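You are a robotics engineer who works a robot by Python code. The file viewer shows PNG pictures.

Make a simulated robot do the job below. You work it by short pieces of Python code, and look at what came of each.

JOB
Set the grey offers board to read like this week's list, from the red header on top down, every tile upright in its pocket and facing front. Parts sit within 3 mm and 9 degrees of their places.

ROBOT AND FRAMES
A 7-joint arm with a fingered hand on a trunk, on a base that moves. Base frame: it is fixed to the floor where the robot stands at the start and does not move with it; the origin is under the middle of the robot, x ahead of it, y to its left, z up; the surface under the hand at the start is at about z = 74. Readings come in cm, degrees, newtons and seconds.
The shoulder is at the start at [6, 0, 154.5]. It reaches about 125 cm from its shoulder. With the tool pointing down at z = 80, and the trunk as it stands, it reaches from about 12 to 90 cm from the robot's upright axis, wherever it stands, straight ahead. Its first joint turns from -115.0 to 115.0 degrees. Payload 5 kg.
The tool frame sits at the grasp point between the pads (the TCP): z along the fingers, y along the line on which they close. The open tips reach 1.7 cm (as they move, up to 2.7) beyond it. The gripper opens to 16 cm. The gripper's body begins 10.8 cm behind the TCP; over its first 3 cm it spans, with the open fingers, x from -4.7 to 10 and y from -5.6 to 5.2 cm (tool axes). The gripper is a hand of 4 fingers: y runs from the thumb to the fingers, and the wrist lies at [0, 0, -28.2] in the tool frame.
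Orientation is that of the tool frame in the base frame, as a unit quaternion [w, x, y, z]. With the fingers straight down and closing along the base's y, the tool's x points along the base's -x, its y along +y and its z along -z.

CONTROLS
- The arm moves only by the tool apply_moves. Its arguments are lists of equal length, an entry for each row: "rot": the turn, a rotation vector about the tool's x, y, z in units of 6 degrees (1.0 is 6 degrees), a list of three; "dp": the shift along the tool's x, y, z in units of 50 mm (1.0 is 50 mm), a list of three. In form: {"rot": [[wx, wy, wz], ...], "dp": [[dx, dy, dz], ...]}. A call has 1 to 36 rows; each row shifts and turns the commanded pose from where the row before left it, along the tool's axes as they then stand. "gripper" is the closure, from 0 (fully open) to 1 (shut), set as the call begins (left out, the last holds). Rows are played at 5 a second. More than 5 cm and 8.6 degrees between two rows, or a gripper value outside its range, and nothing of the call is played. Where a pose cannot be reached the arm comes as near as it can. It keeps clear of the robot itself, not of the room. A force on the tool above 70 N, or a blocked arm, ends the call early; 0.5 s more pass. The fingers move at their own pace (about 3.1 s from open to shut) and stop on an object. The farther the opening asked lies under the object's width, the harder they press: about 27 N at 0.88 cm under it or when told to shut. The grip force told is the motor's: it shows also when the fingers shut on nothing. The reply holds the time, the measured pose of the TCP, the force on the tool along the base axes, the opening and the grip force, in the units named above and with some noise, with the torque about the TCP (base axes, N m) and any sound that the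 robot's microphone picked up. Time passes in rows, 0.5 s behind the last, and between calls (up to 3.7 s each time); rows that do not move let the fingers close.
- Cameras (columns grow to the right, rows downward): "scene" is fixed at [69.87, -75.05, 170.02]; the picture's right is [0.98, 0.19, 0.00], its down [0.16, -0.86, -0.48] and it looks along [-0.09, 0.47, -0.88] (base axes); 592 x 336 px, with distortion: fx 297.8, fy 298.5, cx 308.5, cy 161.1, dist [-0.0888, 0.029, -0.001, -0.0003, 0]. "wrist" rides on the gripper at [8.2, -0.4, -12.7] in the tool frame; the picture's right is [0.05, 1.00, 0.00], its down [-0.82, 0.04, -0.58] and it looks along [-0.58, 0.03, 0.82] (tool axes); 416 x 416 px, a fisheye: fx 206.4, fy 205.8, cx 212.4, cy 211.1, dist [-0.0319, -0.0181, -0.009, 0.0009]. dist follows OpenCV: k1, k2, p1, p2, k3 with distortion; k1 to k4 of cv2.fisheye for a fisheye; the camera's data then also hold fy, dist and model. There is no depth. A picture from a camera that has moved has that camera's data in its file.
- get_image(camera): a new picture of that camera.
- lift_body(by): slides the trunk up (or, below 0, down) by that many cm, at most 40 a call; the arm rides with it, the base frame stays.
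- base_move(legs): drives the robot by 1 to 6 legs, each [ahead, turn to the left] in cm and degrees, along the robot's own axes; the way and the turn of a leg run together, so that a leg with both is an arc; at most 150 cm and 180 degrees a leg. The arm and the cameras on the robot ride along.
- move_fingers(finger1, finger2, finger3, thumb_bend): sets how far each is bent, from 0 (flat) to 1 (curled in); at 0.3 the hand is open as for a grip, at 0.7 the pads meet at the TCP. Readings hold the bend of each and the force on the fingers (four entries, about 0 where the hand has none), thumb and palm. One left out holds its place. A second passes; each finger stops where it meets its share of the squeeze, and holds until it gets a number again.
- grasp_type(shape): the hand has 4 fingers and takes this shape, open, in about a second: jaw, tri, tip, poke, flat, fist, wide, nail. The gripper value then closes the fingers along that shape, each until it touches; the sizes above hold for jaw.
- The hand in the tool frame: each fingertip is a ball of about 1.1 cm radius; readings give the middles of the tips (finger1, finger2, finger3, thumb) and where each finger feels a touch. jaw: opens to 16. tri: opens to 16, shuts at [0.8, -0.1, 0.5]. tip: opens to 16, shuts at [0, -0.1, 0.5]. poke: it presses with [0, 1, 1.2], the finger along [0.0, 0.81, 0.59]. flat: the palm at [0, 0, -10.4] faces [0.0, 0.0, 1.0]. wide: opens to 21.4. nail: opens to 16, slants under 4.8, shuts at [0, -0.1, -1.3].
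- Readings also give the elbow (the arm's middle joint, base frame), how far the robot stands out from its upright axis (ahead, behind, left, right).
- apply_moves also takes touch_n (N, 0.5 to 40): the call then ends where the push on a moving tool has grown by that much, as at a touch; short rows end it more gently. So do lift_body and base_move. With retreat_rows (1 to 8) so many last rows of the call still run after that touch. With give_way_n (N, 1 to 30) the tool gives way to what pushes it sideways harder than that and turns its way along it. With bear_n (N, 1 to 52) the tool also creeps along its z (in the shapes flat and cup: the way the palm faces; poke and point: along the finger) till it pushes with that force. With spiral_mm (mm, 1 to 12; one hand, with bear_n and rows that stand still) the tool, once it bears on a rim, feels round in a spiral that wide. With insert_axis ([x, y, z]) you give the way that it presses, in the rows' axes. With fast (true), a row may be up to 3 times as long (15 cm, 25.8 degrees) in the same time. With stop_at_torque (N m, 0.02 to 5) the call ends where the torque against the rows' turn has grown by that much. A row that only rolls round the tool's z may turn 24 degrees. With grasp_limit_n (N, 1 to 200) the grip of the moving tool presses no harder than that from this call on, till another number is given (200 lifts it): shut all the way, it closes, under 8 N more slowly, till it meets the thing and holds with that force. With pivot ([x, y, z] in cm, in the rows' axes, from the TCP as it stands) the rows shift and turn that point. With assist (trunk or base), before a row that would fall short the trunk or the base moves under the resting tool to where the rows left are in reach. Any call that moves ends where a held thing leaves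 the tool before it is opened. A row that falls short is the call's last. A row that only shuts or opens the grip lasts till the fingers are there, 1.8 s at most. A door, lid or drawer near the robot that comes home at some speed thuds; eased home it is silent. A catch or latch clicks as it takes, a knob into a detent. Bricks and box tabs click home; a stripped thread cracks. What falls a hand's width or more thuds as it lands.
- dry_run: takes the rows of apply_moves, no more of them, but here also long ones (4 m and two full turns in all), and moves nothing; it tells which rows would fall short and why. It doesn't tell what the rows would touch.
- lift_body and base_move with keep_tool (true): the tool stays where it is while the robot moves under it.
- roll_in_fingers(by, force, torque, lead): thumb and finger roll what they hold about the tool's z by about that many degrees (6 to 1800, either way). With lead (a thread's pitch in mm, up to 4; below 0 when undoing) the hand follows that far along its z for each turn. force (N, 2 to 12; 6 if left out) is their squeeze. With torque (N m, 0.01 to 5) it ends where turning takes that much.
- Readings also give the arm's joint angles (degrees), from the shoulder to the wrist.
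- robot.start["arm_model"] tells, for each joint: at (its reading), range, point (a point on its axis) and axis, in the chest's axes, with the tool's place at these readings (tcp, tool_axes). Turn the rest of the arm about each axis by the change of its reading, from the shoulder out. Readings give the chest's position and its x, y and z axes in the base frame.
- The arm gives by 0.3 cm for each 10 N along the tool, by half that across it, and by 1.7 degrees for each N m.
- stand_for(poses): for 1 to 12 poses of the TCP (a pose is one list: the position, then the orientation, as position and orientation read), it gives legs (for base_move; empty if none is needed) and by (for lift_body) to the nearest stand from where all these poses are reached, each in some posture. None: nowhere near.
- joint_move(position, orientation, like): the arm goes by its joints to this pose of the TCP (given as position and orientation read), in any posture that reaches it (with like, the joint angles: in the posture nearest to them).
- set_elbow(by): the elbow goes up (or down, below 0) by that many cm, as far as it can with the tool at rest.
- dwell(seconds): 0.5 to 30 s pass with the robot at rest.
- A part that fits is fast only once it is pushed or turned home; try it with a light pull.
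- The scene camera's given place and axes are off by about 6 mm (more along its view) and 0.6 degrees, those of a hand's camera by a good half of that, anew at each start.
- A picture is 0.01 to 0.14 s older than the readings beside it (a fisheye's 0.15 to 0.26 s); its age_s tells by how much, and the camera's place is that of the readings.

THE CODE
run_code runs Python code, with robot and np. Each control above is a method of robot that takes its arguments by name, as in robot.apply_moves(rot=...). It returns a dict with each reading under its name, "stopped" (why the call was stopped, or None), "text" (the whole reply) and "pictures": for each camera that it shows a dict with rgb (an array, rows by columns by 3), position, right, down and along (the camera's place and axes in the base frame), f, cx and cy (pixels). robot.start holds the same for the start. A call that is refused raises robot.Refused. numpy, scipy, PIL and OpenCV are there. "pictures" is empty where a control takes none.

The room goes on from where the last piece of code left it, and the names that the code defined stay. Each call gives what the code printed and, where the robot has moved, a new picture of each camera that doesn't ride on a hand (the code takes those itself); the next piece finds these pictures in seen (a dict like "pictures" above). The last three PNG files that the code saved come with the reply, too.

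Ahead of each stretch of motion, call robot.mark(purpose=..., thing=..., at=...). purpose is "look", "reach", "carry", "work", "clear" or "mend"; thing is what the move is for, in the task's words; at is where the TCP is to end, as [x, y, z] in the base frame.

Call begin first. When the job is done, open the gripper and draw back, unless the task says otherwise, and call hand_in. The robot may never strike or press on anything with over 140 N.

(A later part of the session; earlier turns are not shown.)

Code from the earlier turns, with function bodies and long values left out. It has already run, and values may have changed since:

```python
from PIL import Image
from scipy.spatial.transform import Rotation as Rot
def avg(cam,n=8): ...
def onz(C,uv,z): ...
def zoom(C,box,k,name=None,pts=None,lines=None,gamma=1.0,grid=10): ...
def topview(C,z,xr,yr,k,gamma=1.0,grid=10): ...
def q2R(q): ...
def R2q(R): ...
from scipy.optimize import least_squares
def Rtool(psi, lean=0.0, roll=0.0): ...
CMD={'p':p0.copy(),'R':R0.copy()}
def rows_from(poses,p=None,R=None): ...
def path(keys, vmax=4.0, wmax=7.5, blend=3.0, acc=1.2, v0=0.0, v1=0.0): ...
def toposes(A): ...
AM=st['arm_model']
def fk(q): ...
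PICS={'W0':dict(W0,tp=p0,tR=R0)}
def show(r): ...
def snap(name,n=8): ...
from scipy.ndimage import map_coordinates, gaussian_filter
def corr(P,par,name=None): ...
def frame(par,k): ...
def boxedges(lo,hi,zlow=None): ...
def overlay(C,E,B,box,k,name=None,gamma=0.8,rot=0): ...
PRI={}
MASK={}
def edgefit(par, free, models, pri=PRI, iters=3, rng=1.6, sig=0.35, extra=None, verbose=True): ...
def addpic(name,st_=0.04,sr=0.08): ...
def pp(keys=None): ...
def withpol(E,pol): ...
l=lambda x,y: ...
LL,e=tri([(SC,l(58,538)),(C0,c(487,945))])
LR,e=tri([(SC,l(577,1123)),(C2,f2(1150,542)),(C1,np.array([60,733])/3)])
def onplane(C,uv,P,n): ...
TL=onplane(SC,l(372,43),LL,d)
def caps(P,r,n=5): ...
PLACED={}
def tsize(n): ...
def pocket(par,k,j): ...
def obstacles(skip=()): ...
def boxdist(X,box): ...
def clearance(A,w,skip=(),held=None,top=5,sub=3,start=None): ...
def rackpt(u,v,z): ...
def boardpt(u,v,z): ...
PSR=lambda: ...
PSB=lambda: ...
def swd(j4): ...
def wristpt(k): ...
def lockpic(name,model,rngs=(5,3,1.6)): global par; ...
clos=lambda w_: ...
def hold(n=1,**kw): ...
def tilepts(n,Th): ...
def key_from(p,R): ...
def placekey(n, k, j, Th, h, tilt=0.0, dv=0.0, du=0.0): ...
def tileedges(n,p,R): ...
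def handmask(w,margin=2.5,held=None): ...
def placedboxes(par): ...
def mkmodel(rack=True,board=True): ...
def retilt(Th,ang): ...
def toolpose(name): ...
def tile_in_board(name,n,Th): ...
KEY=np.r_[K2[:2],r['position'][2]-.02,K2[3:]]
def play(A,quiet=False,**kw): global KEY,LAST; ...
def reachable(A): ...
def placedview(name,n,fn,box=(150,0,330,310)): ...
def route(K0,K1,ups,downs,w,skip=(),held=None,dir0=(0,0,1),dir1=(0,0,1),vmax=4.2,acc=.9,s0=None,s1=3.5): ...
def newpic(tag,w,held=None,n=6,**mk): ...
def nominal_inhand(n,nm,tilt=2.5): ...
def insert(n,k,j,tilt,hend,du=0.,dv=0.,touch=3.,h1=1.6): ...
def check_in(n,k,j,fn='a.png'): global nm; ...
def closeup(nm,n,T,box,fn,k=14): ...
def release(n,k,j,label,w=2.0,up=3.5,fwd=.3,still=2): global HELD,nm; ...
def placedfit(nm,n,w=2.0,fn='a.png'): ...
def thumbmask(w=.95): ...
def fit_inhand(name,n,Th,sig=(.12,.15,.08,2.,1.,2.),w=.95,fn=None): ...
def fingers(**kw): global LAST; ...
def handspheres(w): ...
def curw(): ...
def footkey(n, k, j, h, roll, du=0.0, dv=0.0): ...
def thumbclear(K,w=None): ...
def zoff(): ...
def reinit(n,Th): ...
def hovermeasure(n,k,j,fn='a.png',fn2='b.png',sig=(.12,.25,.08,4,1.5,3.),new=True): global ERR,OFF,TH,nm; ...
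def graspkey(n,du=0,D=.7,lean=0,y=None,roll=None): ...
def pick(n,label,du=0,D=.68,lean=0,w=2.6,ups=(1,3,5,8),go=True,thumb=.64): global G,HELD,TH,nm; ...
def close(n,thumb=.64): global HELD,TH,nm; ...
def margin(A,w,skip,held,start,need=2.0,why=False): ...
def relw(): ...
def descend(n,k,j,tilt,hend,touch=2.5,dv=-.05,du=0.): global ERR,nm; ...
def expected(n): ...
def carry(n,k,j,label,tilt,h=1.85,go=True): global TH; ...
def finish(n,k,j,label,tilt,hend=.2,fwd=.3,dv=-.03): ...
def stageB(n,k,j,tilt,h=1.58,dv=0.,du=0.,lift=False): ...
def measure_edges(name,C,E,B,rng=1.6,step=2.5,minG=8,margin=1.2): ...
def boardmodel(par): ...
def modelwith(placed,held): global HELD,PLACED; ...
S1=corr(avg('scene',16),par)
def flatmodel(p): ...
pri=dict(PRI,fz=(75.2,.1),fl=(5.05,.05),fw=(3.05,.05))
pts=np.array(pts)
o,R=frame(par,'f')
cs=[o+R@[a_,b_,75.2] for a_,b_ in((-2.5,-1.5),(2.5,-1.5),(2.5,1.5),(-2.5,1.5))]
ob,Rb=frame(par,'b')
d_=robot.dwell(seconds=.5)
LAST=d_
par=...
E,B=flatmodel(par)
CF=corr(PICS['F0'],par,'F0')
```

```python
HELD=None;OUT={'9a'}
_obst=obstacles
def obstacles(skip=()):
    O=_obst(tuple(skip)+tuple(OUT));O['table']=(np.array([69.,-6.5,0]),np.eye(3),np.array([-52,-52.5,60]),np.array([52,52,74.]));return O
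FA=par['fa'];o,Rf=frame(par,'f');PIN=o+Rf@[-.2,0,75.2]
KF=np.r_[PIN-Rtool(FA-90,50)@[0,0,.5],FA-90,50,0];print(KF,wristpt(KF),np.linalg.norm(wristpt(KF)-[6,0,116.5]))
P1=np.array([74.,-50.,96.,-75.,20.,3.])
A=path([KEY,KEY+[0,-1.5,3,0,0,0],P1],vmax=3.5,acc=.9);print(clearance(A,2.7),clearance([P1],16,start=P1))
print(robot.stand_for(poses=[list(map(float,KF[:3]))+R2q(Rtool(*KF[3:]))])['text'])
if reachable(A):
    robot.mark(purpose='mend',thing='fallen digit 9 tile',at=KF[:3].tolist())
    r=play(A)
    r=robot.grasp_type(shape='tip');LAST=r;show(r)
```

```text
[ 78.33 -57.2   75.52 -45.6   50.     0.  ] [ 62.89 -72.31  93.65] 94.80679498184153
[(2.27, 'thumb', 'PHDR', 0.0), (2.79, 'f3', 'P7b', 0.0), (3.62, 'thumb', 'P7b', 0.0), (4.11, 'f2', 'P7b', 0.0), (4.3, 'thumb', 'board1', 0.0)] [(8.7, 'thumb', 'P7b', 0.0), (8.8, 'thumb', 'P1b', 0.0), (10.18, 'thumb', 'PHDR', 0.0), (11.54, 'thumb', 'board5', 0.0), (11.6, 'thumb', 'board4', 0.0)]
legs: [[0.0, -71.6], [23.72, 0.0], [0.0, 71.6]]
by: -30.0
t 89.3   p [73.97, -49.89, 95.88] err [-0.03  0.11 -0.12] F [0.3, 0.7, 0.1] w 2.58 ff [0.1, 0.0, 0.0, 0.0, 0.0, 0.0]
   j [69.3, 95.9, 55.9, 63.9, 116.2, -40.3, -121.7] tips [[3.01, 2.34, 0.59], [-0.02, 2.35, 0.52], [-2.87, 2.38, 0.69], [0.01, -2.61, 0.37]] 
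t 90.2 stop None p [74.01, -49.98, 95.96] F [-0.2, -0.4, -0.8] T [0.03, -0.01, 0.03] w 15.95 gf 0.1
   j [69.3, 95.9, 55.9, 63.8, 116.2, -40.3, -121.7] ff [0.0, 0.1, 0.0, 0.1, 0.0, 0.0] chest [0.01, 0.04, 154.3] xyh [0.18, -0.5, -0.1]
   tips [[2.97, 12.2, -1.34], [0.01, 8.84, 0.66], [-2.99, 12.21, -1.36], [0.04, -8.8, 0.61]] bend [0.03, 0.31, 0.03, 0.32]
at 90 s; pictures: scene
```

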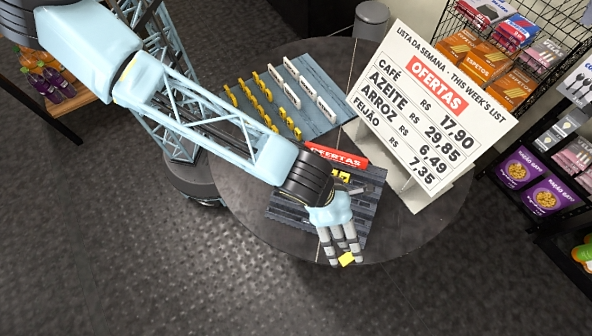

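```python
q0=np.array(LAST['joint angles'])
def ik2(k,q0,cz_):
    lo,hi=np.array(AM['range']).T;p=np.array(k[:3]);R=Rtool(*k[3:])
    def f(q):
        a_,b_,_=fk(q); return np.r_[a_+[0,0,cz_]-p,30*Rot.from_matrix(b_@R.T).as_rotvec(),0.002*(q-q0)]
    s=least_squares(f,np.clip(q0,lo+.1,hi-.1),bounds=(lo,hi)); return s.x,round(float(np.linalg.norm(s.fun[:6])),2),fk(s.x)[2][3]+[0,0,cz_]
print(fk(q0)[0]+[0,0,154.3],LAST['position'],LAST['elbow'])
for cz_ in (120,114.3,108):
    for lean in (35,45,50):
        k=np.r_[PIN-Rtool(FA-90,lean)@[0,0,.5],FA-90,lean,0];print(cz_,lean,*ik2(k,q0,cz_))
    k=np.r_[rackpt(-4,45,77),-45.6,-40,0];print(cz_,'set',*ik2(k,np.array([0,40,30,100,60,-60,0.]),cz_),ik2(k,np.array([0,40,0,100,0,60,0.]),cz_))
for lean in (20,35,50):
    k=np.r_[PIN-Rtool(FA-90,lean)@[0,0,.5],FA-90,lean,0];print(lean,robot.stand_for(poses=[list(map(float,k[:3]))+R2q(Rtool(*k[3:]))])['text'])
A=path([KEY,KF]);rot,dp=rows_from(toposes(A));print(robot.dry_run(rot=rot,dp=dp)['text'])
```

```text
[ 74.01 -49.96  95.86] [74.01, -49.98, 95.96] [26.98, -45.12, 146.7]
120 35 [  65.78  106.27   98.32   35.75  108.8   -74.21 -172.  ] 0.01 [ 29.61 -42.11 106.62]
120 45 [  66.13  116.5   125.58   39.03   90.23  -80.64 -172.  ] 1.46 [ 27.72 -40.45  99.98]
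120 50 [  66.89  119.02  129.65   40.74   90.14  -80.95 -172.  ] 2.36 [ 26.7  -40.06  98.2 ]
120 set [  5.37  84.84  55.23  76.2  118.27 -96.01 -72.7 ] 0.0 [ 56.03  -1.15 122.05] (array([-34.99,  70.29, -16.35,  76.2 ,   2.52,  72.7 ,  67.99]), 0.0, array([ 46.33,  26.75, 132.95]))
114.3 35 [  67.93   95.85   77.61   41.2   131.04  -68.94 -171.71] 0.0 [ 28.52 -44.34 108.3 ]
114.3 45 [  65.69  112.76  125.59   37.78   92.99  -83.93 -172.  ] 0.11 [ 28.54 -41.38  97.31]
114.3 50 [  65.85  116.03  132.6    39.55   90.38  -85.06 -172.  ] 0.9 [ 27.76 -40.79  95.03]
114.3 set [  6.57  80.44  56.99  79.03 120.91 -98.24 -72.14] 0.0 [ 55.69  -2.09 120.28] (array([-35.24,  64.98, -16.5 ,  79.04,   1.35,  75.02,  67.72]), 0.0, array([ 45.07,  26.1 , 131.67]))
108 35 [  69.5    91.76   78.56   44.8   131.62  -70.7  -168.35] 0.0 [ 27.41 -45.23 105.61]
108 45 [  71.13   98.7    91.14   42.13  128.02  -74.11 -172.  ] 0.0 [ 26.03 -45.3  100.54]
108 50 [  70.34  105.5   107.91   40.21  115.83  -79.47 -172.  ] 0.01 [ 26.16 -44.24  95.94]
108 set [   7.77   75.85   59.21   81.12  123.84 -101.06  -71.92] 0.0 [ 54.98  -2.95 118.07] (array([-35.29,  59.43, -16.43,  81.13,  -0.14,  78.28,  67.58]), 0.0, array([ 43.49,  25.04, 129.84]))
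20 legs: [[0.0, -63.4], [16.77, 0.0], [0.0, 63.4]]
by: -40.0
35 legs: [[0.0, -63.4], [16.77, 0.0], [0.0, 63.4]]
by: -40.0
50 legs: [[0.0, -71.6], [23.72, 0.0], [0.0, 71.6]]
by: -30.0
would fall short: row 5, 6, 7, 8, 9 (row 5: the arm would meet the robot's body; short by 3.7 cm and 7.0 degrees; the last pose is in reach with the trunk moved by -35.0 cm; with assist the robot looks for a place from which the rows are in reach)
fingertips at the last pose, as now bent (base frame): [[87.6, -65.1, 78.6], [85.0, -63.1, 75.0], [84.9, -67.9, 74.0], [72.5, -50.4, 75.1]]
at 90 s; pictures: scene
```

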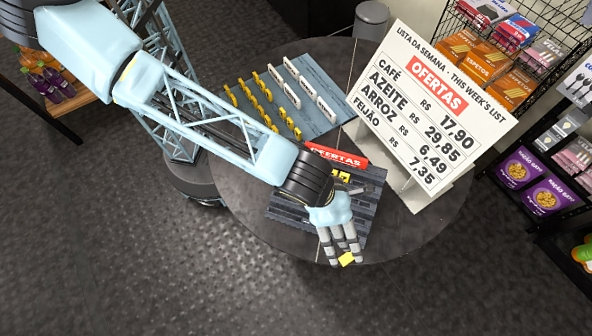

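```python
r=robot.lift_body(by=-38,keep_tool=True);LAST=r;show(r);print(r['elbow'])
ZC=r['chest position'][2];q0=np.array(r['joint angles'])
KP=KF+[0,0,12,0,0,0]
for j3 in (0,20,40):
    q1,e,el=ik2(KP,np.array([52,85,j3,30,-80,80,20.]),ZC);print(q1,e,el)
    Ks=[];
    for t in np.linspace(0,1,21):
        p,R,_=fk(q0+(q1-q0)*t);Ks.append(key_from(p+[0,0,ZC],R))
    Ks=np.array(Ks);print(Ks[::4]);print(clearance(Ks,(8.8,8.8,12.2),start=Ks[0],top=4))
```

```text
t 96.3 stop None p [74.11, -49.8, 95.96] F [0.0, 0.1, -0.2] T [0.0, -0.01, -0.03] w 16.0 gf 0.0
   j [76.5, 68.8, 68.0, 77.9, 128.1, -57.4, -115.7] ff [0.1, 0.0, 0.0, 0.1, 0.1, 0.0] chest [0.06, -0.04, 116.33] xyh [0.18, -0.5, -0.1]
   tips [[3.0, 12.48, -1.53], [0.0, 9.06, 0.62], [-2.99, 12.21, -1.36], [-0.11, -9.3, 0.45]] bend [0.01, 0.3, 0.02, 0.29]
[21.17, -44.89, 132.68]
[ 70.96  89.75  69.85  42.4  -22.78  69.96  -0.69] 0.0 [ 26.1  -45.87 115.07]
[[  74.05  -49.85   96.06  -75.01   20.04    3.13]
 [  84.4   -65.67  100.63  -94.88   43.3   -17.28]
 [  91.02  -71.24  109.   -102.35   71.15  -23.35]
 [  93.33  -66.86  111.15  -89.46   83.72  -25.22]
 [  89.78  -59.73  102.45  -63.36   73.34  -20.81]
 [  78.33  -57.2    87.52  -45.6    50.      0.  ]]
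[(8.11, 'thumb', 'board13', 21.0), (8.46, 'thumb', 'board11', 21.0), (8.83, 'thumb', 'board17', 21.0), (8.87, 'thumb', 'P7b', 0.0)]
[ 71.77  92.53  77.65  42.4  -31.48  71.38   2.26] 0.0 [ 25.58 -46.   113.21]
[[  74.05  -49.85   96.06  -75.01   20.04    3.13]
 [  85.13  -65.45  101.6   -94.98   44.83  -17.54]
 [  91.84  -70.49  110.92 -102.35   73.95  -23.16]
 [  93.76  -65.73  113.18  -88.88   86.56  -25.34]
 [  89.92  -58.89  103.69  -62.37   74.84  -21.31]
 [  78.33  -57.2    87.52  -45.6    50.      0.  ]]
[(8.11, 'thumb', 'board13', 21.0), (8.46, 'thumb', 'board11', 21.0), (8.83, 'thumb', 'board17', 21.0), (8.87, 'thumb', 'P7b', 0.0)]
[ 72.19  95.4   85.46  42.39 -40.04  73.22   4.93] 0.0 [ 25.27 -45.97 111.3 ]
[[  74.05  -49.85   96.06  -75.01   20.04    3.13]
 [  85.93  -65.13  102.61  -95.02   46.45  -17.8 ]
 [  92.7   -69.58  112.93 -102.24   76.89  -22.99]
 [  94.15  -64.45  115.3   -88.2    89.53  -25.63]
 [  90.03  -58.01  104.95  -61.29   76.33  -22.  ]
 [  78.33  -57.2    87.52  -45.6    50.      0.  ]]
[(8.11, 'thumb', 'board13', 21.0), (8.46, 'thumb', 'board11', 21.0), (8.83, 'thumb', 'board17', 21.0), (8.87, 'thumb', 'P7b', 0.0)]
at 96 s; pictures: scene
```

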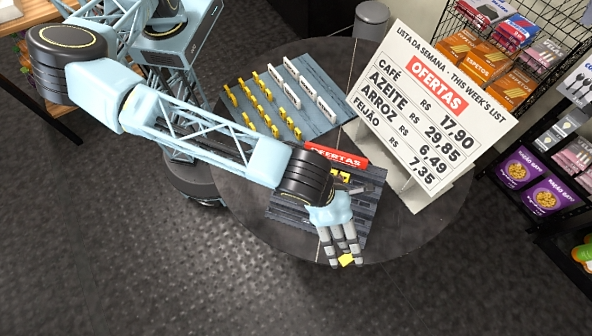

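```python
def ik3(k,q0,cz_,j3):
    lo,hi=np.array(AM['range']).T;p=np.array(k[:3]);R=Rtool(*k[3:])
    def f(q):
        a_,b_,_=fk(q); return np.r_[a_+[0,0,cz_]-p,30*Rot.from_matrix(b_@R.T).as_rotvec(),.2*(q[2]-j3),1e-4*(q-q0)]
    s=least_squares(f,np.clip(q0,lo+.1,hi-.1),bounds=(lo,hi)); return s.x,round(float(np.linalg.norm(s.fun[:6])),2),fk(s.x)[2][3]+[0,0,cz_]
for j3 in (0,20,40):
    print('grasp',*ik3(KF,np.array([52,85,j3,30,30,80,20.]),ZC,j3))
    for KP in (KF+[0,0,12,0,0,0],):
        q1,e,el=ik3(KP,np.array([52,85,j3,30,30,80,20.]),ZC,j3);print(q1,e,el)
        Ks=np.array([key_from(fk(q0+(q1-q0)*t)[0]+[0,0,ZC],fk(q0+(q1-q0)*t)[1]) for t in np.linspace(0,1,21)]);print(Ks[::4]);print(clearance(Ks,(8.8,8.8,12.2),start=Ks[0],top=2))
```

```text
grasp [ 51.78  88.85   0.    31.3   51.89  75.43 -27.34] 0.0 [ 36.91 -39.28 113.03]
[ 51.78  76.3    0.    42.4   51.6   76.33 -26.18] 0.0 [ 36.62 -38.9  123.97]
[[  74.05  -49.85   96.06  -75.01   20.04    3.13]
 [  80.51  -65.02   91.45  -93.58   33.69  -13.78]
 [  85.28  -73.38   92.52 -100.36   53.16  -22.89]
 [  88.52  -72.21   93.92  -90.78   65.27  -25.18]
 [  87.06  -64.65   91.61  -67.67   62.56  -19.44]
 [  78.33  -57.2    87.52  -45.6    50.      0.  ]]
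[(8.1, 'thumb', 'board13', 21.0), (8.46, 'thumb', 'board11', 21.0)]
grasp [ 57.02  89.77  20.    31.3   30.79  71.63 -22.84] 0.0 [ 34.4  -41.08 112.48]
[ 58.65  77.48  20.    42.4   31.78  71.43 -20.47] 0.0 [ 33.05 -41.6  123.2 ]
[[  74.05  -49.85   96.06  -75.01   20.04    3.13]
 [  81.35  -65.46   94.39  -93.71   35.8   -15.04]
 [  86.86  -73.19   97.48 -100.72   57.07  -23.61]
 [  90.19  -71.15   98.94  -90.58   69.18  -25.49]
 [  88.19  -63.53   94.74  -66.92   64.85  -19.74]
 [  78.33  -57.2    87.52  -45.6    50.      0.  ]]
[(8.1, 'thumb', 'board13', 21.0), (8.46, 'thumb', 'board11', 21.0)]
grasp [ 61.66  92.45  40.    31.3    8.9   69.67 -17.06] 0.0 [ 32.03 -42.45 110.9 ]
[ 64.78  80.96  40.    42.4   10.6   68.72 -13.02] 0.0 [ 29.72 -43.88 120.91]
[[  74.05  -49.85   96.06  -75.01   20.04    3.13]
 [  82.31  -65.79   97.    -94.16   38.35  -16.07]
 [  88.34  -72.85  102.11 -101.5    61.91  -23.81]
 [  91.54  -69.92  103.79  -90.53   74.18  -25.43]
 [  89.    -62.3    97.84  -66.     67.86  -19.97]
 [  78.33  -57.2    87.52  -45.6    50.      0.  ]]
[(8.1, 'thumb', 'board13', 21.0), (8.46, 'thumb', 'board11', 21.0)]
at 96 s; pictures: none, as the robot has not moved
```

```python
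KP=KF+[0,0,12,0,0,0];q1,e,el=ik3(KP,np.array([52,85,0,30,30,80,20.]),ZC,0)
try:
    r=robot.joint_move(position=KP[:3].tolist(),orientation=R2q(Rtool(*KP[3:])),like=q1.tolist());LAST=r;show(r)
    KEY=KP.copy();CMD['p'],CMD['R']=toposes([KEY])[0]
    print(np.array(r['position'])-KP[:3],key_from(np.array(r['position']),q2R(r['orientation'])))
    snap('tmp',6);E,B=boardmodel(par);E2,B2=flatmodel(par);overlay(corr(PICS['tmp'],par),np.r_[np.asarray(E),np.asarray(E2)],B+placedboxes(par),(0,0,416,416),3,'a.png')
except robot.Refused as ex: print('refused',ex)
```

```text
t 102.3 stop None p [78.36, -57.27, 87.52] F [0.2, -0.1, 0.0] T [-0.03, -0.02, -0.01] w 16.0 gf 0.1
   j [52.7, 76.0, 2.6, 42.8, 49.1, 75.6, -25.3] ff [0.1, 0.0, 0.0, 0.0, 0.0, 0.0] chest [0.08, -0.03, 116.04] xyh [0.18, -0.5, -0.1]
   tips [[3.0, 12.48, -1.53], [0.0, 9.06, 0.62], [-2.99, 12.21, -1.36], [-0.11, -9.3, 0.45]] bend [0.01, 0.3, 0.02, 0.29]
[ 0.03 -0.07 -0.  ] [ 78.36 -57.27  87.52 -45.75  49.97   0.12]
at 102 s; pictures: scene, a.png
```

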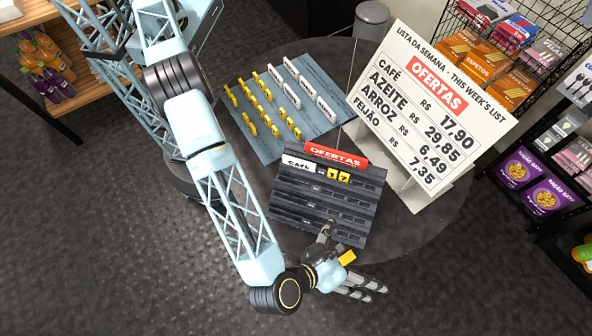

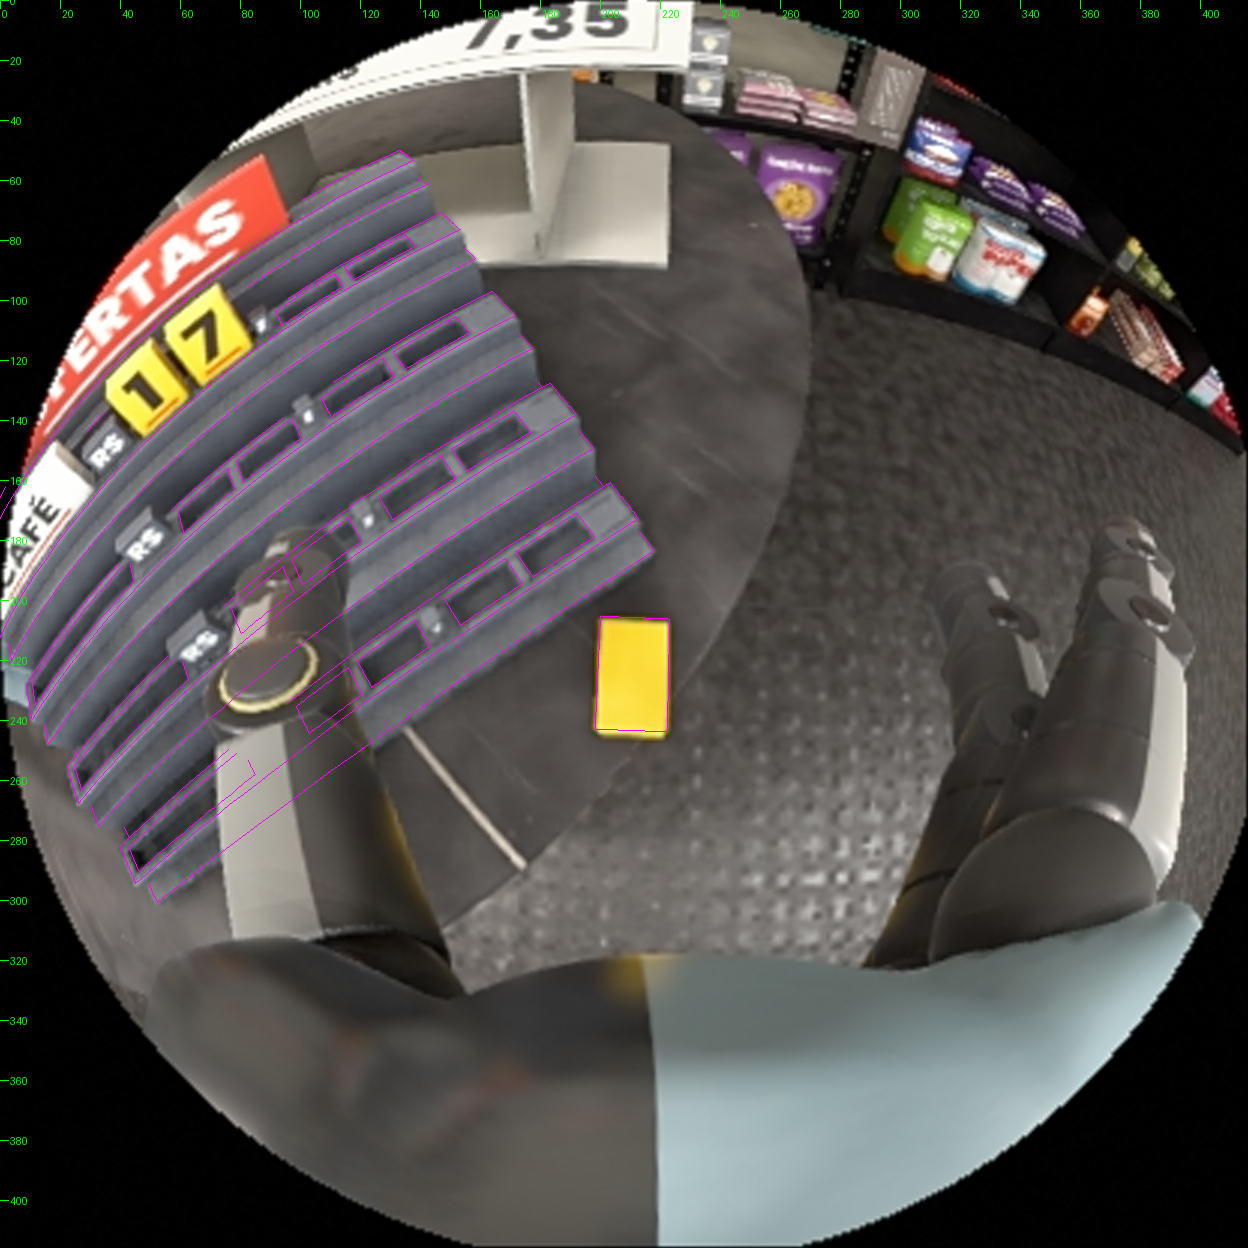

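```python
K2=KF+[0,0,2.5,0,0,0];A=path([KEY,K2],vmax=.9,acc=.4);print(len(A),clearance([KF],(3.3,3.1,12.2),start=KF))
if reachable(A):
    r=play(A,gripper=clos(4.2))
    nm='F1';snap(nm,8);MASK[nm]=handmask(curw());addpic(nm);HELD='9a';lockpic(nm,mkmodel(rack=False),(2.2,1.3));HELD=None
    for rg in (4,3,1.5): par,sd=edgefit(par,['fx','fy','fa','fz','fl','fw'],{'F0':flatmodel,'F1':flatmodel,'S1':flatmodel},pri=pri,rng=rg,sig=.3*rg)
    pp(['fx','fy','fa','fz','fl','fw'])
    tp,tR=toolpose(nm);o,Rf=frame(par,'f');print('tips in tile frame',(tp+np.array(r['fingertips'])@tR.T-o)@Rf,'off',KEY-key_from(tp,tR))
    E2,B2=flatmodel(par);overlay(corr(PICS[nm],par,nm),np.asarray(E2),B2,(80,90,340,300),4.5,'a.png')
```

```text
13 [(0.03, 'f2', 'table', 0.0), (0.06, 'thumb', 'table', 0.0), (1.09, 'thumb', 'board14', 0.0), (2.35, 'thumb', 'board15', 0.0), (3.69, 'thumb', 'board17', 0.0)]
t 105.3   p [78.28, -57.09, 78.0] err [-0.05  0.11 -0.02] F [0.6, -0.1, 0.0] w 4.07 ff [0.0, 0.1, 0.1, 0.0, 0.1, 0.0]
   j [52.8, 84.9, 3.5, 36.1, 48.6, 74.0, -27.1] tips [[3.03, 12.01, -1.02], [-0.02, 2.74, 0.59], [-3.01, 12.05, -0.98], [0.06, -3.4, 0.42]] 
F1 [0.12, 0.15, 0.1, -0.15, 0.37, -0.08]
{'F0': (31, 0.44), 'F1': (38, 0.32), 'S1': (28, 0.29)}
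{'F0': (32, 0.3), 'F1': (38, 0.3), 'S1': (28, 0.15)}
{'F0': (32, 0.29), 'F1': (38, 0.3), 'S1': (28, 0.16)}
fx=78.69(0.01) fy=-56.80(0.01) fa=44.45(0.30) fz=74.95(0.03) fl=5.12(0.02) fw=3.03(0.02)
tips in tile frame [[  0.64 -11.78  80.83]
 [ -0.07  -2.48  77.55]
 [ -3.2  -11.77  76.16]
 [ -0.15   3.66  77.79]] off [ 0.18 -0.22  0.05  0.   -0.14 -0.61]
at 105 s; pictures: scene, a.png
```

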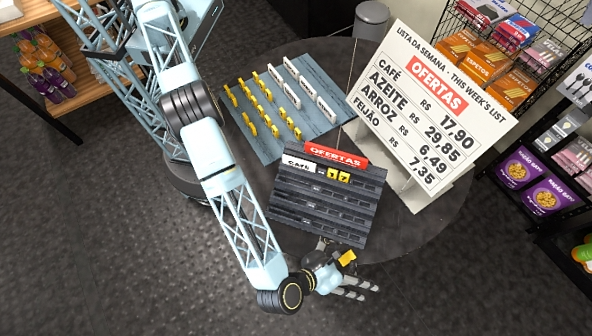

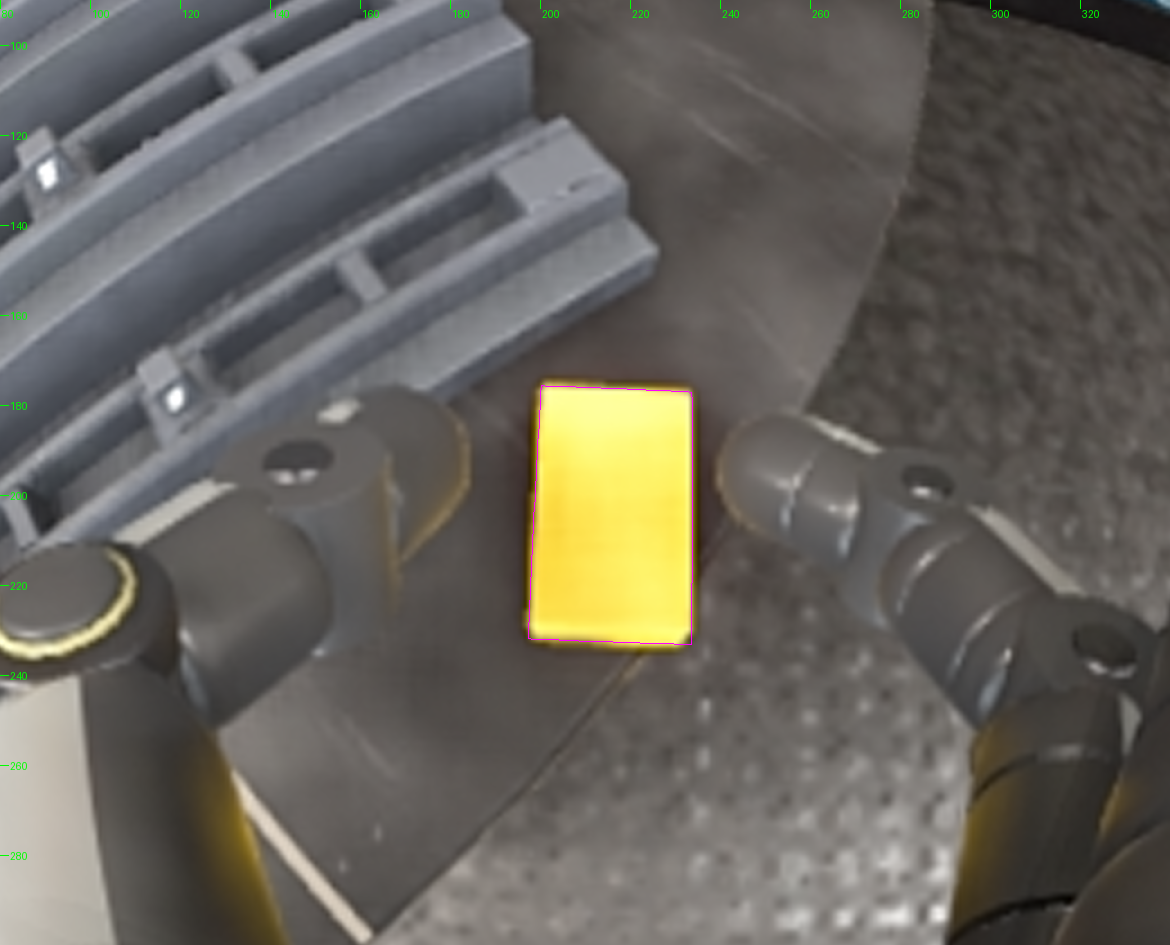

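```python
sh=Rf@[-.1,-.42,0]
K1=KEY+np.r_[sh+[0,0,-.5],0,0,0];K2=K1+[0,0,-2.9,0,0,0]
A=[K1,K1+[0,0,-.4,0,0,0],K1+[0,0,-.9,0,0,0],K1+[0,0,-1.4,0,0,0]]+[K1+[0,0,-z,0,0,0] for z in (1.7,1.95,2.2,2.45,2.7,2.9)]
r=play(A,touch_n=2.)
nm='F2';snap(nm,8);MASK[nm]=handmask(curw());addpic(nm);HELD='9a';lockpic(nm,mkmodel(rack=False),(2.2,1.3));HELD=None
tp,tR=toolpose(nm);print('tips in tile frame',(tp+np.array(r['fingertips'])@tR.T-o)@Rf)
E2,B2=flatmodel(par);overlay(corr(PICS[nm],par,nm),np.asarray(E2),B2,(130,120,300,270),6,'a.png')
```

```text
t 107.3 STOP: stopped in row 7: the force on the tool changed by as much as was aske p [78.61, -57.58, 75.91] err [ 0.06 -0.01  0.  ] F [-0.3, 0.7, 0.5] w 4.12 ff [0.1, 0.1, 0.0, 0.0, 1.1, 0.1]
   j [52.7, 89.6, 3.4, 29.0, 48.1, 75.8, -25.2] tips [[2.96, 12.44, -1.56], [-0.01, 3.11, 0.58], [-2.95, 12.51, -1.56], [0.06, -3.4, 0.42]] [None, None, None, [-0.81, -3.8, 1.97]]
F2 [-0.12, 0.22, -0.01, -0.14, 0.22, -0.2]
tips in tile frame [[ -0.05 -12.81  78.85]
 [ -0.29  -3.44  75.3 ]
 [ -3.83 -12.82  74.31]
 [ -0.35   3.07  75.53]]
at 107 s; pictures: scene, a.png
```

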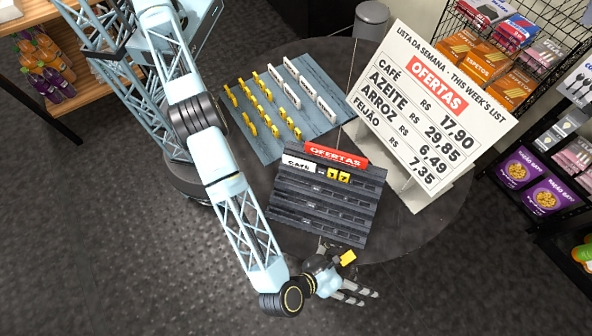

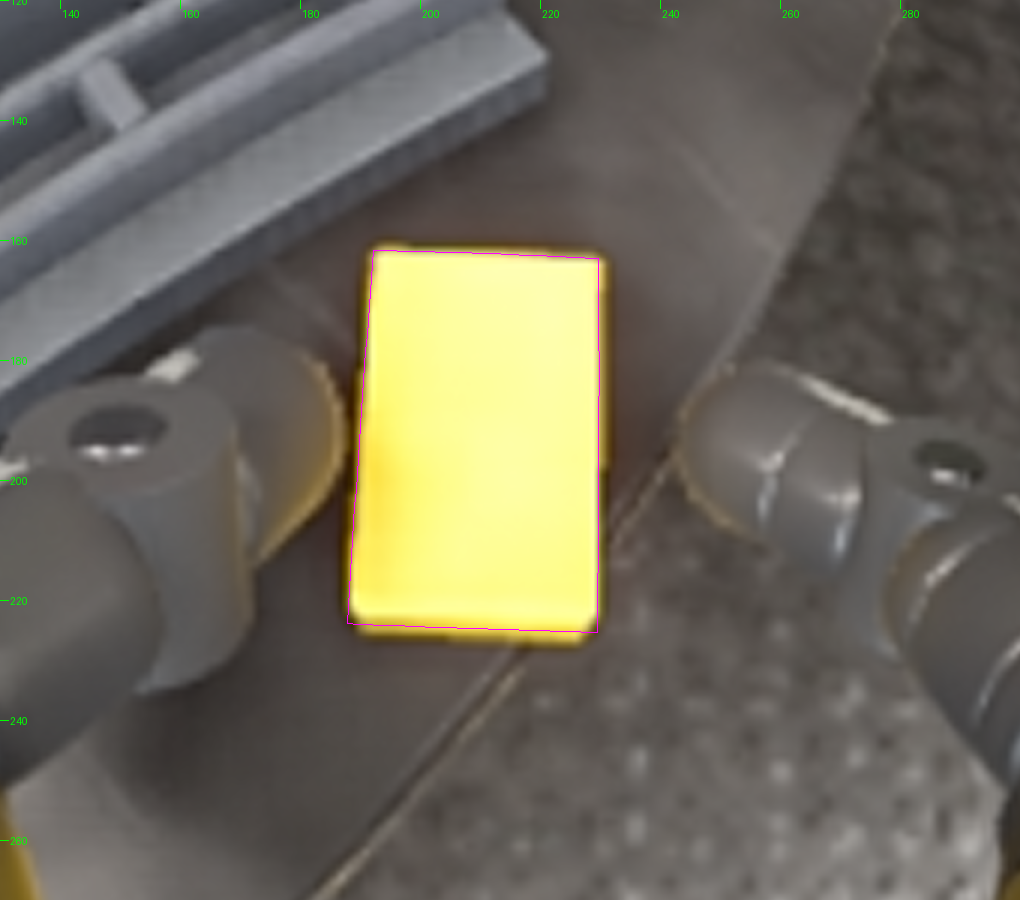

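```python
K1=KEY+np.r_[Rf@[0,.3,-.05],0,0,0]
r=play([K1]*8,gripper=1.,grasp_limit_n=6);print(r['gripper_force'])
snap('tmp',6);zoom(PICS['tmp'],(130,120,300,270),6,'a.png',gamma=.8)
```

```text
t 109.4   p [78.3, -57.3, 75.67] err [-0.04  0.05 -0.19] F [-0.5, 0.8, 3.5] w 2.55 ff [0.0, 4.7, 0.1, 0.0, 7.4, 0.0]
   j [52.8, 88.7, 3.5, 31.0, 48.2, 75.1, -26.0] tips [[3.0, 9.92, 0.25], [0.01, 2.11, 0.62], [-2.99, 10.05, 0.21], [0.07, -2.72, 0.35]] [None, [-0.13, 1.25, 0.7], None, [-0.4, -2.15, 1.07]]
5.5
at 109 s; pictures: scene, a.png
```

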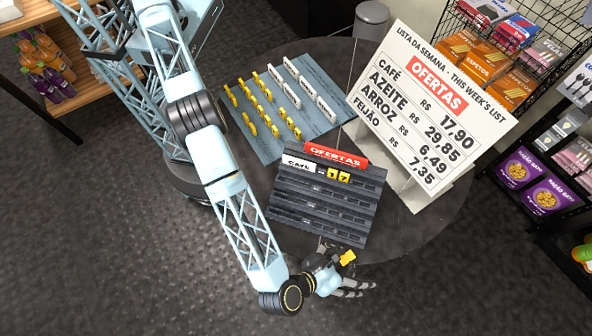

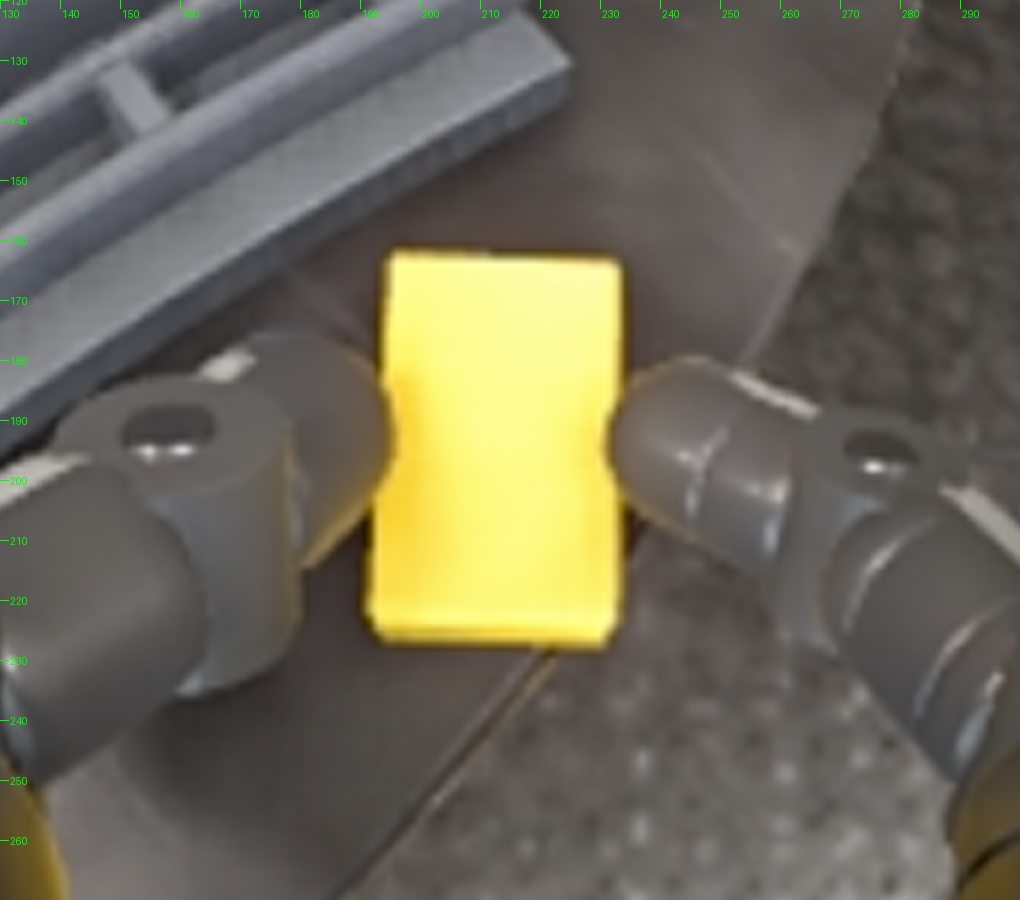

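```python
import inspect
Pw=avg('wrist',6); Ps=avg('scene',6)
zoom(Pw,(0,0,416,416),2.2,'a.png',gamma=.8,grid=20)
zoom(Ps,(200,100,500,336),3.5,'b.png',gamma=.8,grid=20)
```

```text
at 109 s; pictures: a.png, b.png
```

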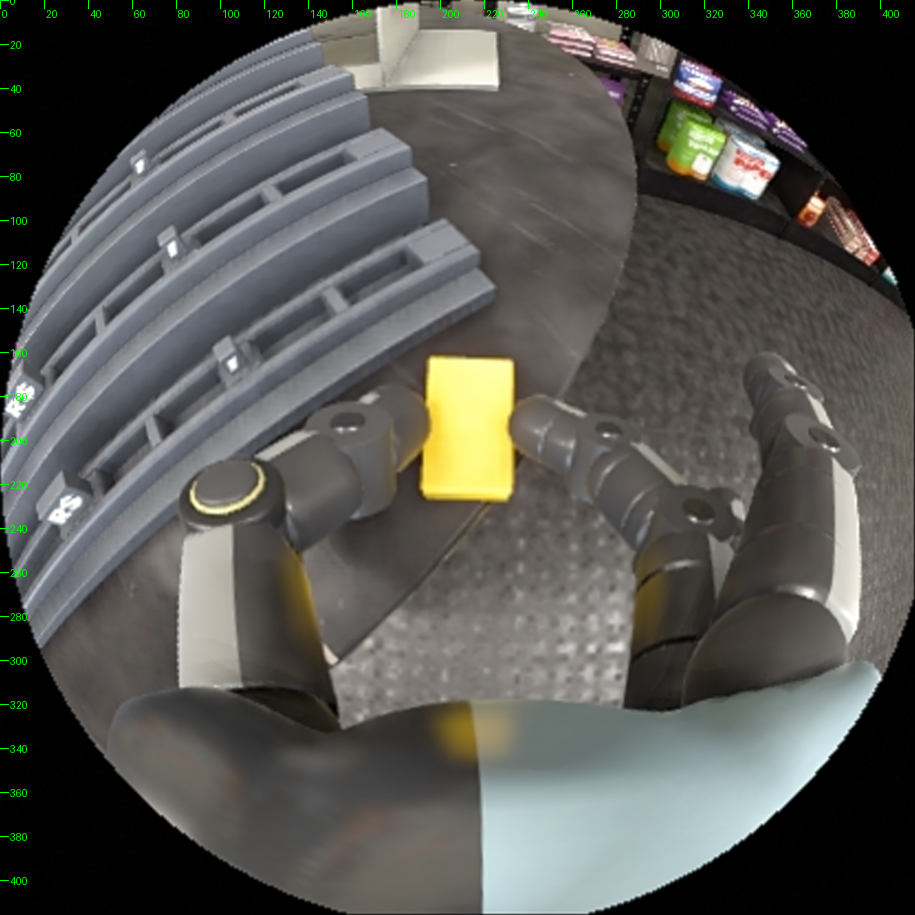

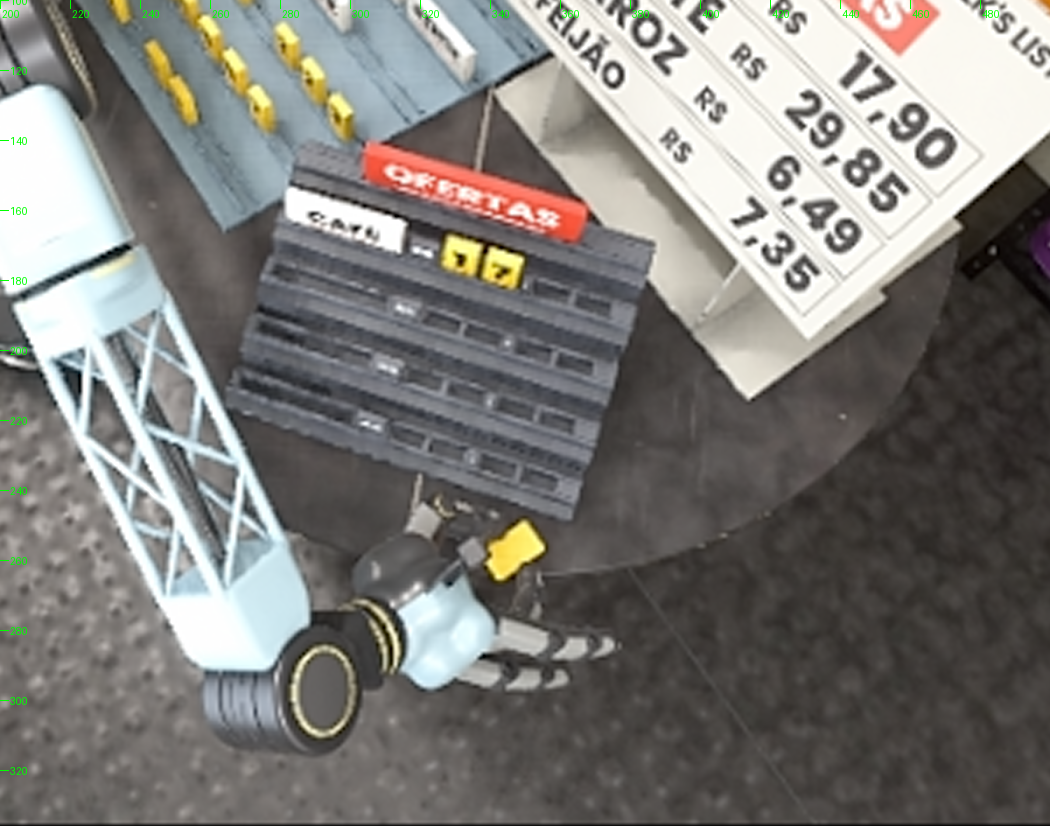

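```python
PB0=Pw
K2=KEY+[0,0,1.3,0,0,0]
robot.mark(purpose='mend',thing='fallen 9',at=K2[:3].tolist())
A=[KEY+[0,0,z,0,0,0] for z in (.2,.45,.8,1.3)]
r=play(A)
print(r['text'])
Pw=avg('wrist',6)
I=Image.new('RGB',(1200,600));I.paste(zoom(PB0,(160,140,270,250),5.45,None,gamma=.9,grid=20),(0,0));I.paste(zoom(Pw,(160,140,270,250),5.45,None,gamma=.9,grid=20),(600,0));I.save('a.png')
```

```text
t 110.6   p [78.44, -57.3, 76.95] err [ 0.1   0.05 -0.21] F [0.3, -0.4, -0.2] w 2.51 ff [0.0, 3.0, 0.0, 0.1, 2.9, 0.0]
   j [52.9, 86.8, 3.7, 33.3, 48.1, 74.6, -26.4] tips [[2.98, 10.88, -0.29], [0.01, 2.25, 0.68], [-2.95, 10.87, -0.4], [0.07, -2.72, 0.35]] [None, [-0.13, 1.41, 0.76], None, [-0.25, -1.6, 0.6]]
time: 110.6
position: [78.44, -57.3, 76.95]
orientation: [-0.16, 0.84, 0.34, 0.392]
contact_force: [0.3, -0.4, -0.2]
wrist_torque: [0.0, 0.06, -0.01]
gripper_width: 2.51
gripper_force: 3.2
shape: tip
bend: [0.16, 0.64, 0.16, 0.63]
finger forces: [0.0, 3.0, 0.0, 0.1, 2.9, 0.0]
fingertips: [[2.98, 10.88, -0.29], [0.01, 2.25, 0.68], [-2.95, 10.87, -0.4], [0.07, -2.72, 0.35]]
touch: [-, [-0.13, 1.41, 0.76], -, [-0.25, -1.6, 0.6]]
joint angles: [52.9, 86.8, 3.7, 33.3, 48.1, 74.6, -26.4]
elbow: [36.57, -39.72, 114.48]
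joints allow a turn about the tool's z of: [200.0, -150.0]
trunk travel left (down, up): [-51.5, 47.5]
robot x, y, heading: [0.18, -0.5, -0.1]
stands out: [89.0, 31.0, 35.0, 78.2]
chest position: [0.08, -0.06, 116.04]
chest axes: [[1.0, 0.0, -0.0002], [0.0, 1.0, 0.0004], [0.0002, -0.0004, 1.0]]
at 111 s; pictures: scene, a.png
```

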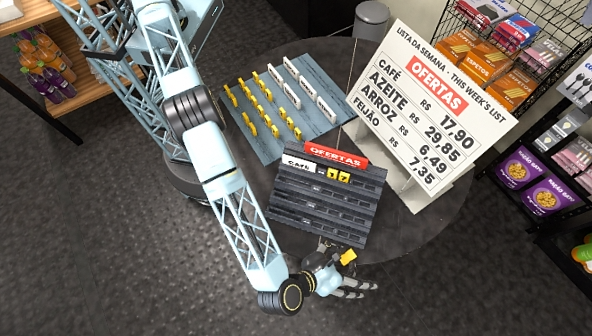

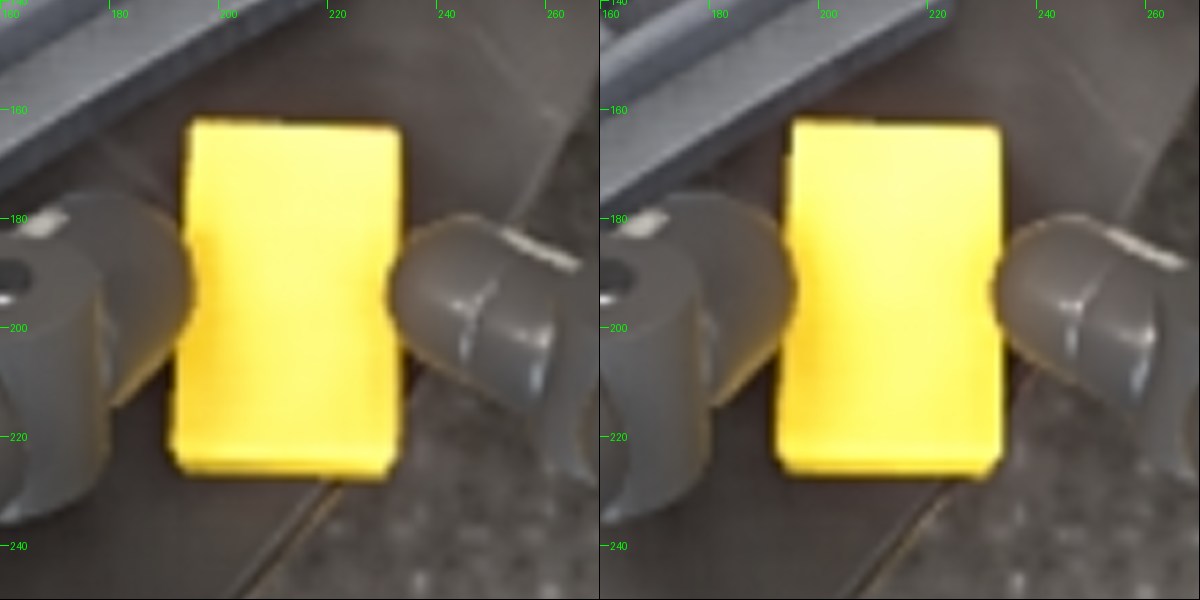

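```python
q0=np.array(LAST['joint angles'])
print(PSR(),PSB(),LL,TL,LR,par['zr'])
for cz in (116,132,147):
    for K in ([68,-42,97,0,-40,0],[66,-42,97,-20,-40,0],[55,-20,102,0,-40,0],[54,5,96,0,-40,0],[63.8,20.3,77,0,-40,0],[63.8,20.3,77,-20,-40,0],[63.8,20.3,77,-45,-40,0],[63.8,20.3,78.5,-90,0,0],[63.8,20.3,78.5,-110,0,0]):
        q,e,el=ik3(K,q0,cz,5)
        print(cz,K,np.round(q),e,np.round(el))
```

```text
-136.06029533711822 -98.04429527838599 [69.74 -8.56 90.56] [ 80.42   1.68 116.76] [ 99.   -38.81  90.45] 74.61783350577491
116 [68, -42, 97, 0, -40, 0] [ 25.  39.   5. 103. -67.  44.  32.] 0.0 [ 38. -14. 152.]
116 [66, -42, 97, -20, -40, 0] [ 24.  42.   5.  96. -55.  57.  37.] 0.0 [ 40. -15. 150.]
116 [55, -20, 102, 0, -40, 0] [  7.  21.   5. 128. -62.  49.  48.] 0.0 [ 28.  -2. 161.]
116 [54, 5, 96, 0, -40, 0] [-21.  30.   5. 123. -47.  57.  63.] 0.0 [ 33.  11. 157.]
116 [63.8, 20.3, 77, 0, -40, 0] [-30.  59.   5.  95. -43.  60.  67.] 0.0 [ 45.  23. 138.]
116 [63.8, 20.3, 77, -20, -40, 0] [-27.  62.   5.  86. -31.  69.  72.] 0.0 [ 47.  21. 135.]
116 [63.8, 20.3, 77, -45, -40, 0] [-22.  65.   5.  78. -17.  76.  81.] 0.0 [ 50.  18. 133.]
116 [63.8, 20.3, 78.5, -90, 0, 0] [-15.  47.   5. 110.  -9.  23. 117.] 0.0 [ 44.  11. 147.]
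116 [63.8, 20.3, 78.5, -110, 0, 0] [-15.  47.   5. 110.  -9.  23. 137.] 0.0 [ 44.  11. 147.]
132 [68, -42, 97, 0, -40, 0] [ 25.  54.   5. 101. -82.  41.  50.] 0.0 [ 45. -18. 158.]
132 [66, -42, 97, -20, -40, 0] [ 24.  56.   5.  94. -64.  51.  50.] 0.0 [ 46. -18. 156.]
132 [55, -20, 102, 0, -40, 0] [  7.  40.   5. 128. -80.  44.  72.] 0.0 [ 41.  -4. 168.]
132 [54, 5, 96, 0, -40, 0] [-21.  48.   5. 121. -58.  49.  79.] 0.0 [ 43.  15. 162.]
132 [63.8, 20.3, 77, 0, -40, 0] [-30.  76.   5.  84. -48.  56.  72.] 0.0 [ 49.  25. 140.]
132 [63.8, 20.3, 77, -20, -40, 0] [-27.  78.   5.  75. -33.  64.  75.] 0.0 [ 50.  23. 138.]
132 [63.8, 20.3, 77, -45, -40, 0] [-22.  81.   5.  67. -19.  72.  82.] 0.0 [ 52.  19. 135.]
132 [63.8, 20.3, 78.5, -90, 0, 0] [-15.  64.   5. 103. -19.  14. 126.] 0.0 [ 51.  13. 150.]
132 [63.8, 20.3, 78.5, -110, 0, 0] [-15.  64.   5. 103. -19.  14. 146.] 0.0 [ 51.  13. 150.]
147 [68, -42, 97, 0, -40, 0] [ 25.  69.   5.  93. -92.  41.  61.] 0.0 [ 50. -20. 161.]
147 [66, -42, 97, -20, -40, 0] [ 24.  71.   5.  86. -70.  48.  58.] 0.0 [ 50. -20. 159.]
147 [55, -20, 102, 0, -40, 0] [  7.  58.   5. 122. -94.  44.  90.] 0.0 [ 50.  -5. 170.]
147 [54, 5, 96, 0, -40, 0] [-21.  66.   5. 112. -67.  45.  90.] 0.0 [ 50.  17. 163.]
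147 [63.8, 20.3, 77, 0, -40, 0] [-30.  93.   5.  68. -49.  56.  72.] 0.0 [ 49.  25. 140.]
147 [63.8, 20.3, 77, -20, -40, 0] [-28.  96.   5.  57. -34.  64.  74.] 0.0 [ 49.  23. 138.]
147 [63.8, 20.3, 77, -45, -40, 0] [-23. 100.   5.  46. -19.  74.  81.] 0.0 [ 50.  19. 134.]
147 [63.8, 20.3, 78.5, -90, 0, 0] [-15.  80.   5.  91. -30.  10. 135.] 0.0 [ 54.  13. 151.]
147 [63.8, 20.3, 78.5, -110, 0, 0] [-15.  80.   5.  91. -30.  10. 155.] 0.0 [ 54.  13. 151.]
at 111 s; pictures: none, as the robot has not moved
```

```python
wtip=(2.72,2.25,11.5)
# tile in tool frame (flat, back up, at lean 50)
Rk=Rtool(-45.6,50,0)
flat=np.array([[a_,b_,c_] for a_ in (-2.5,0,2.5) for b_ in (-1.5,1.5) for c_ in (-.15,-1.35)])
e1=np.array([np.cos(np.radians(44.4)),np.sin(np.radians(44.4)),0]);e2=np.array([np.cos(np.radians(-45.6)),np.sin(np.radians(-45.6)),0])
heldflat=np.array([Rk.T@(a_*e1+b_*e2+[0,0,c_])+[0,-.25,.5] for a_,b_,c_ in flat])
K1=np.array([66,-42,97,-10,-40,0.])
A=path([KEY,[77.6,-56.2,83,-45.6,50,0],[73,-49.5,92,-38,32,0],K1],vmax=3.2,wmax=7,acc=.7,blend=[4,8])
print(len(A));print(clearance(A,wtip,held=heldflat,top=10));print(reachable(A))
q=q0.copy()
for K in A[::3]:
    q,e,el=ik3(K,q,116,q[2]);print(np.round(K),np.round(q),e)
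```

```text
21
[(1.38, 'tile', 'board14', 0.0), (1.49, 'tile', 'table', 0.0), (1.66, 'f2', 'table', 0.0), (1.69, 'thumb', 'table', 0.0), (2.08, 'thumb', 'board14', 0.0), (2.42, 'tile', 'board15', 1.7), (2.88, 'thumb', 'board15', 0.3), (4.18, 'thumb', 'board17', 2.0), (4.81, 'f2', 'board14', 0.0), (5.56, 'tile', 'board10', 3.3)]
True
[ 78. -57.  78. -46.  50.   0.] [ 53.  86.   4.  35.  48.  74. -27.] 0.0
[ 77. -56.  83. -45.  48.   0.] [ 53.  77.   4.  46.  47.  72. -29.] 0.0
[ 74. -51.  90. -39.  35.   0.] [ 50.  61.   4.  64.  35.  65. -27.] 0.0
[ 71. -48.  93. -32.  16.   0.] [ 44.  52.   4.  73.  15.  58. -18.] 0.0
[ 70. -46.  94. -25.  -3.   0.] [37. 46.  4. 81. -7. 52. -6.] 0.0
[ 68. -44.  96. -17. -22.   0.] [ 30.  42.   4.  91. -33.  48.  12.] 0.0
[ 66. -42.  97. -11. -37.   0.] [ 25.  40.   4.  99. -56.  49.  31.] 0.0
at 111 s; pictures: scene
```

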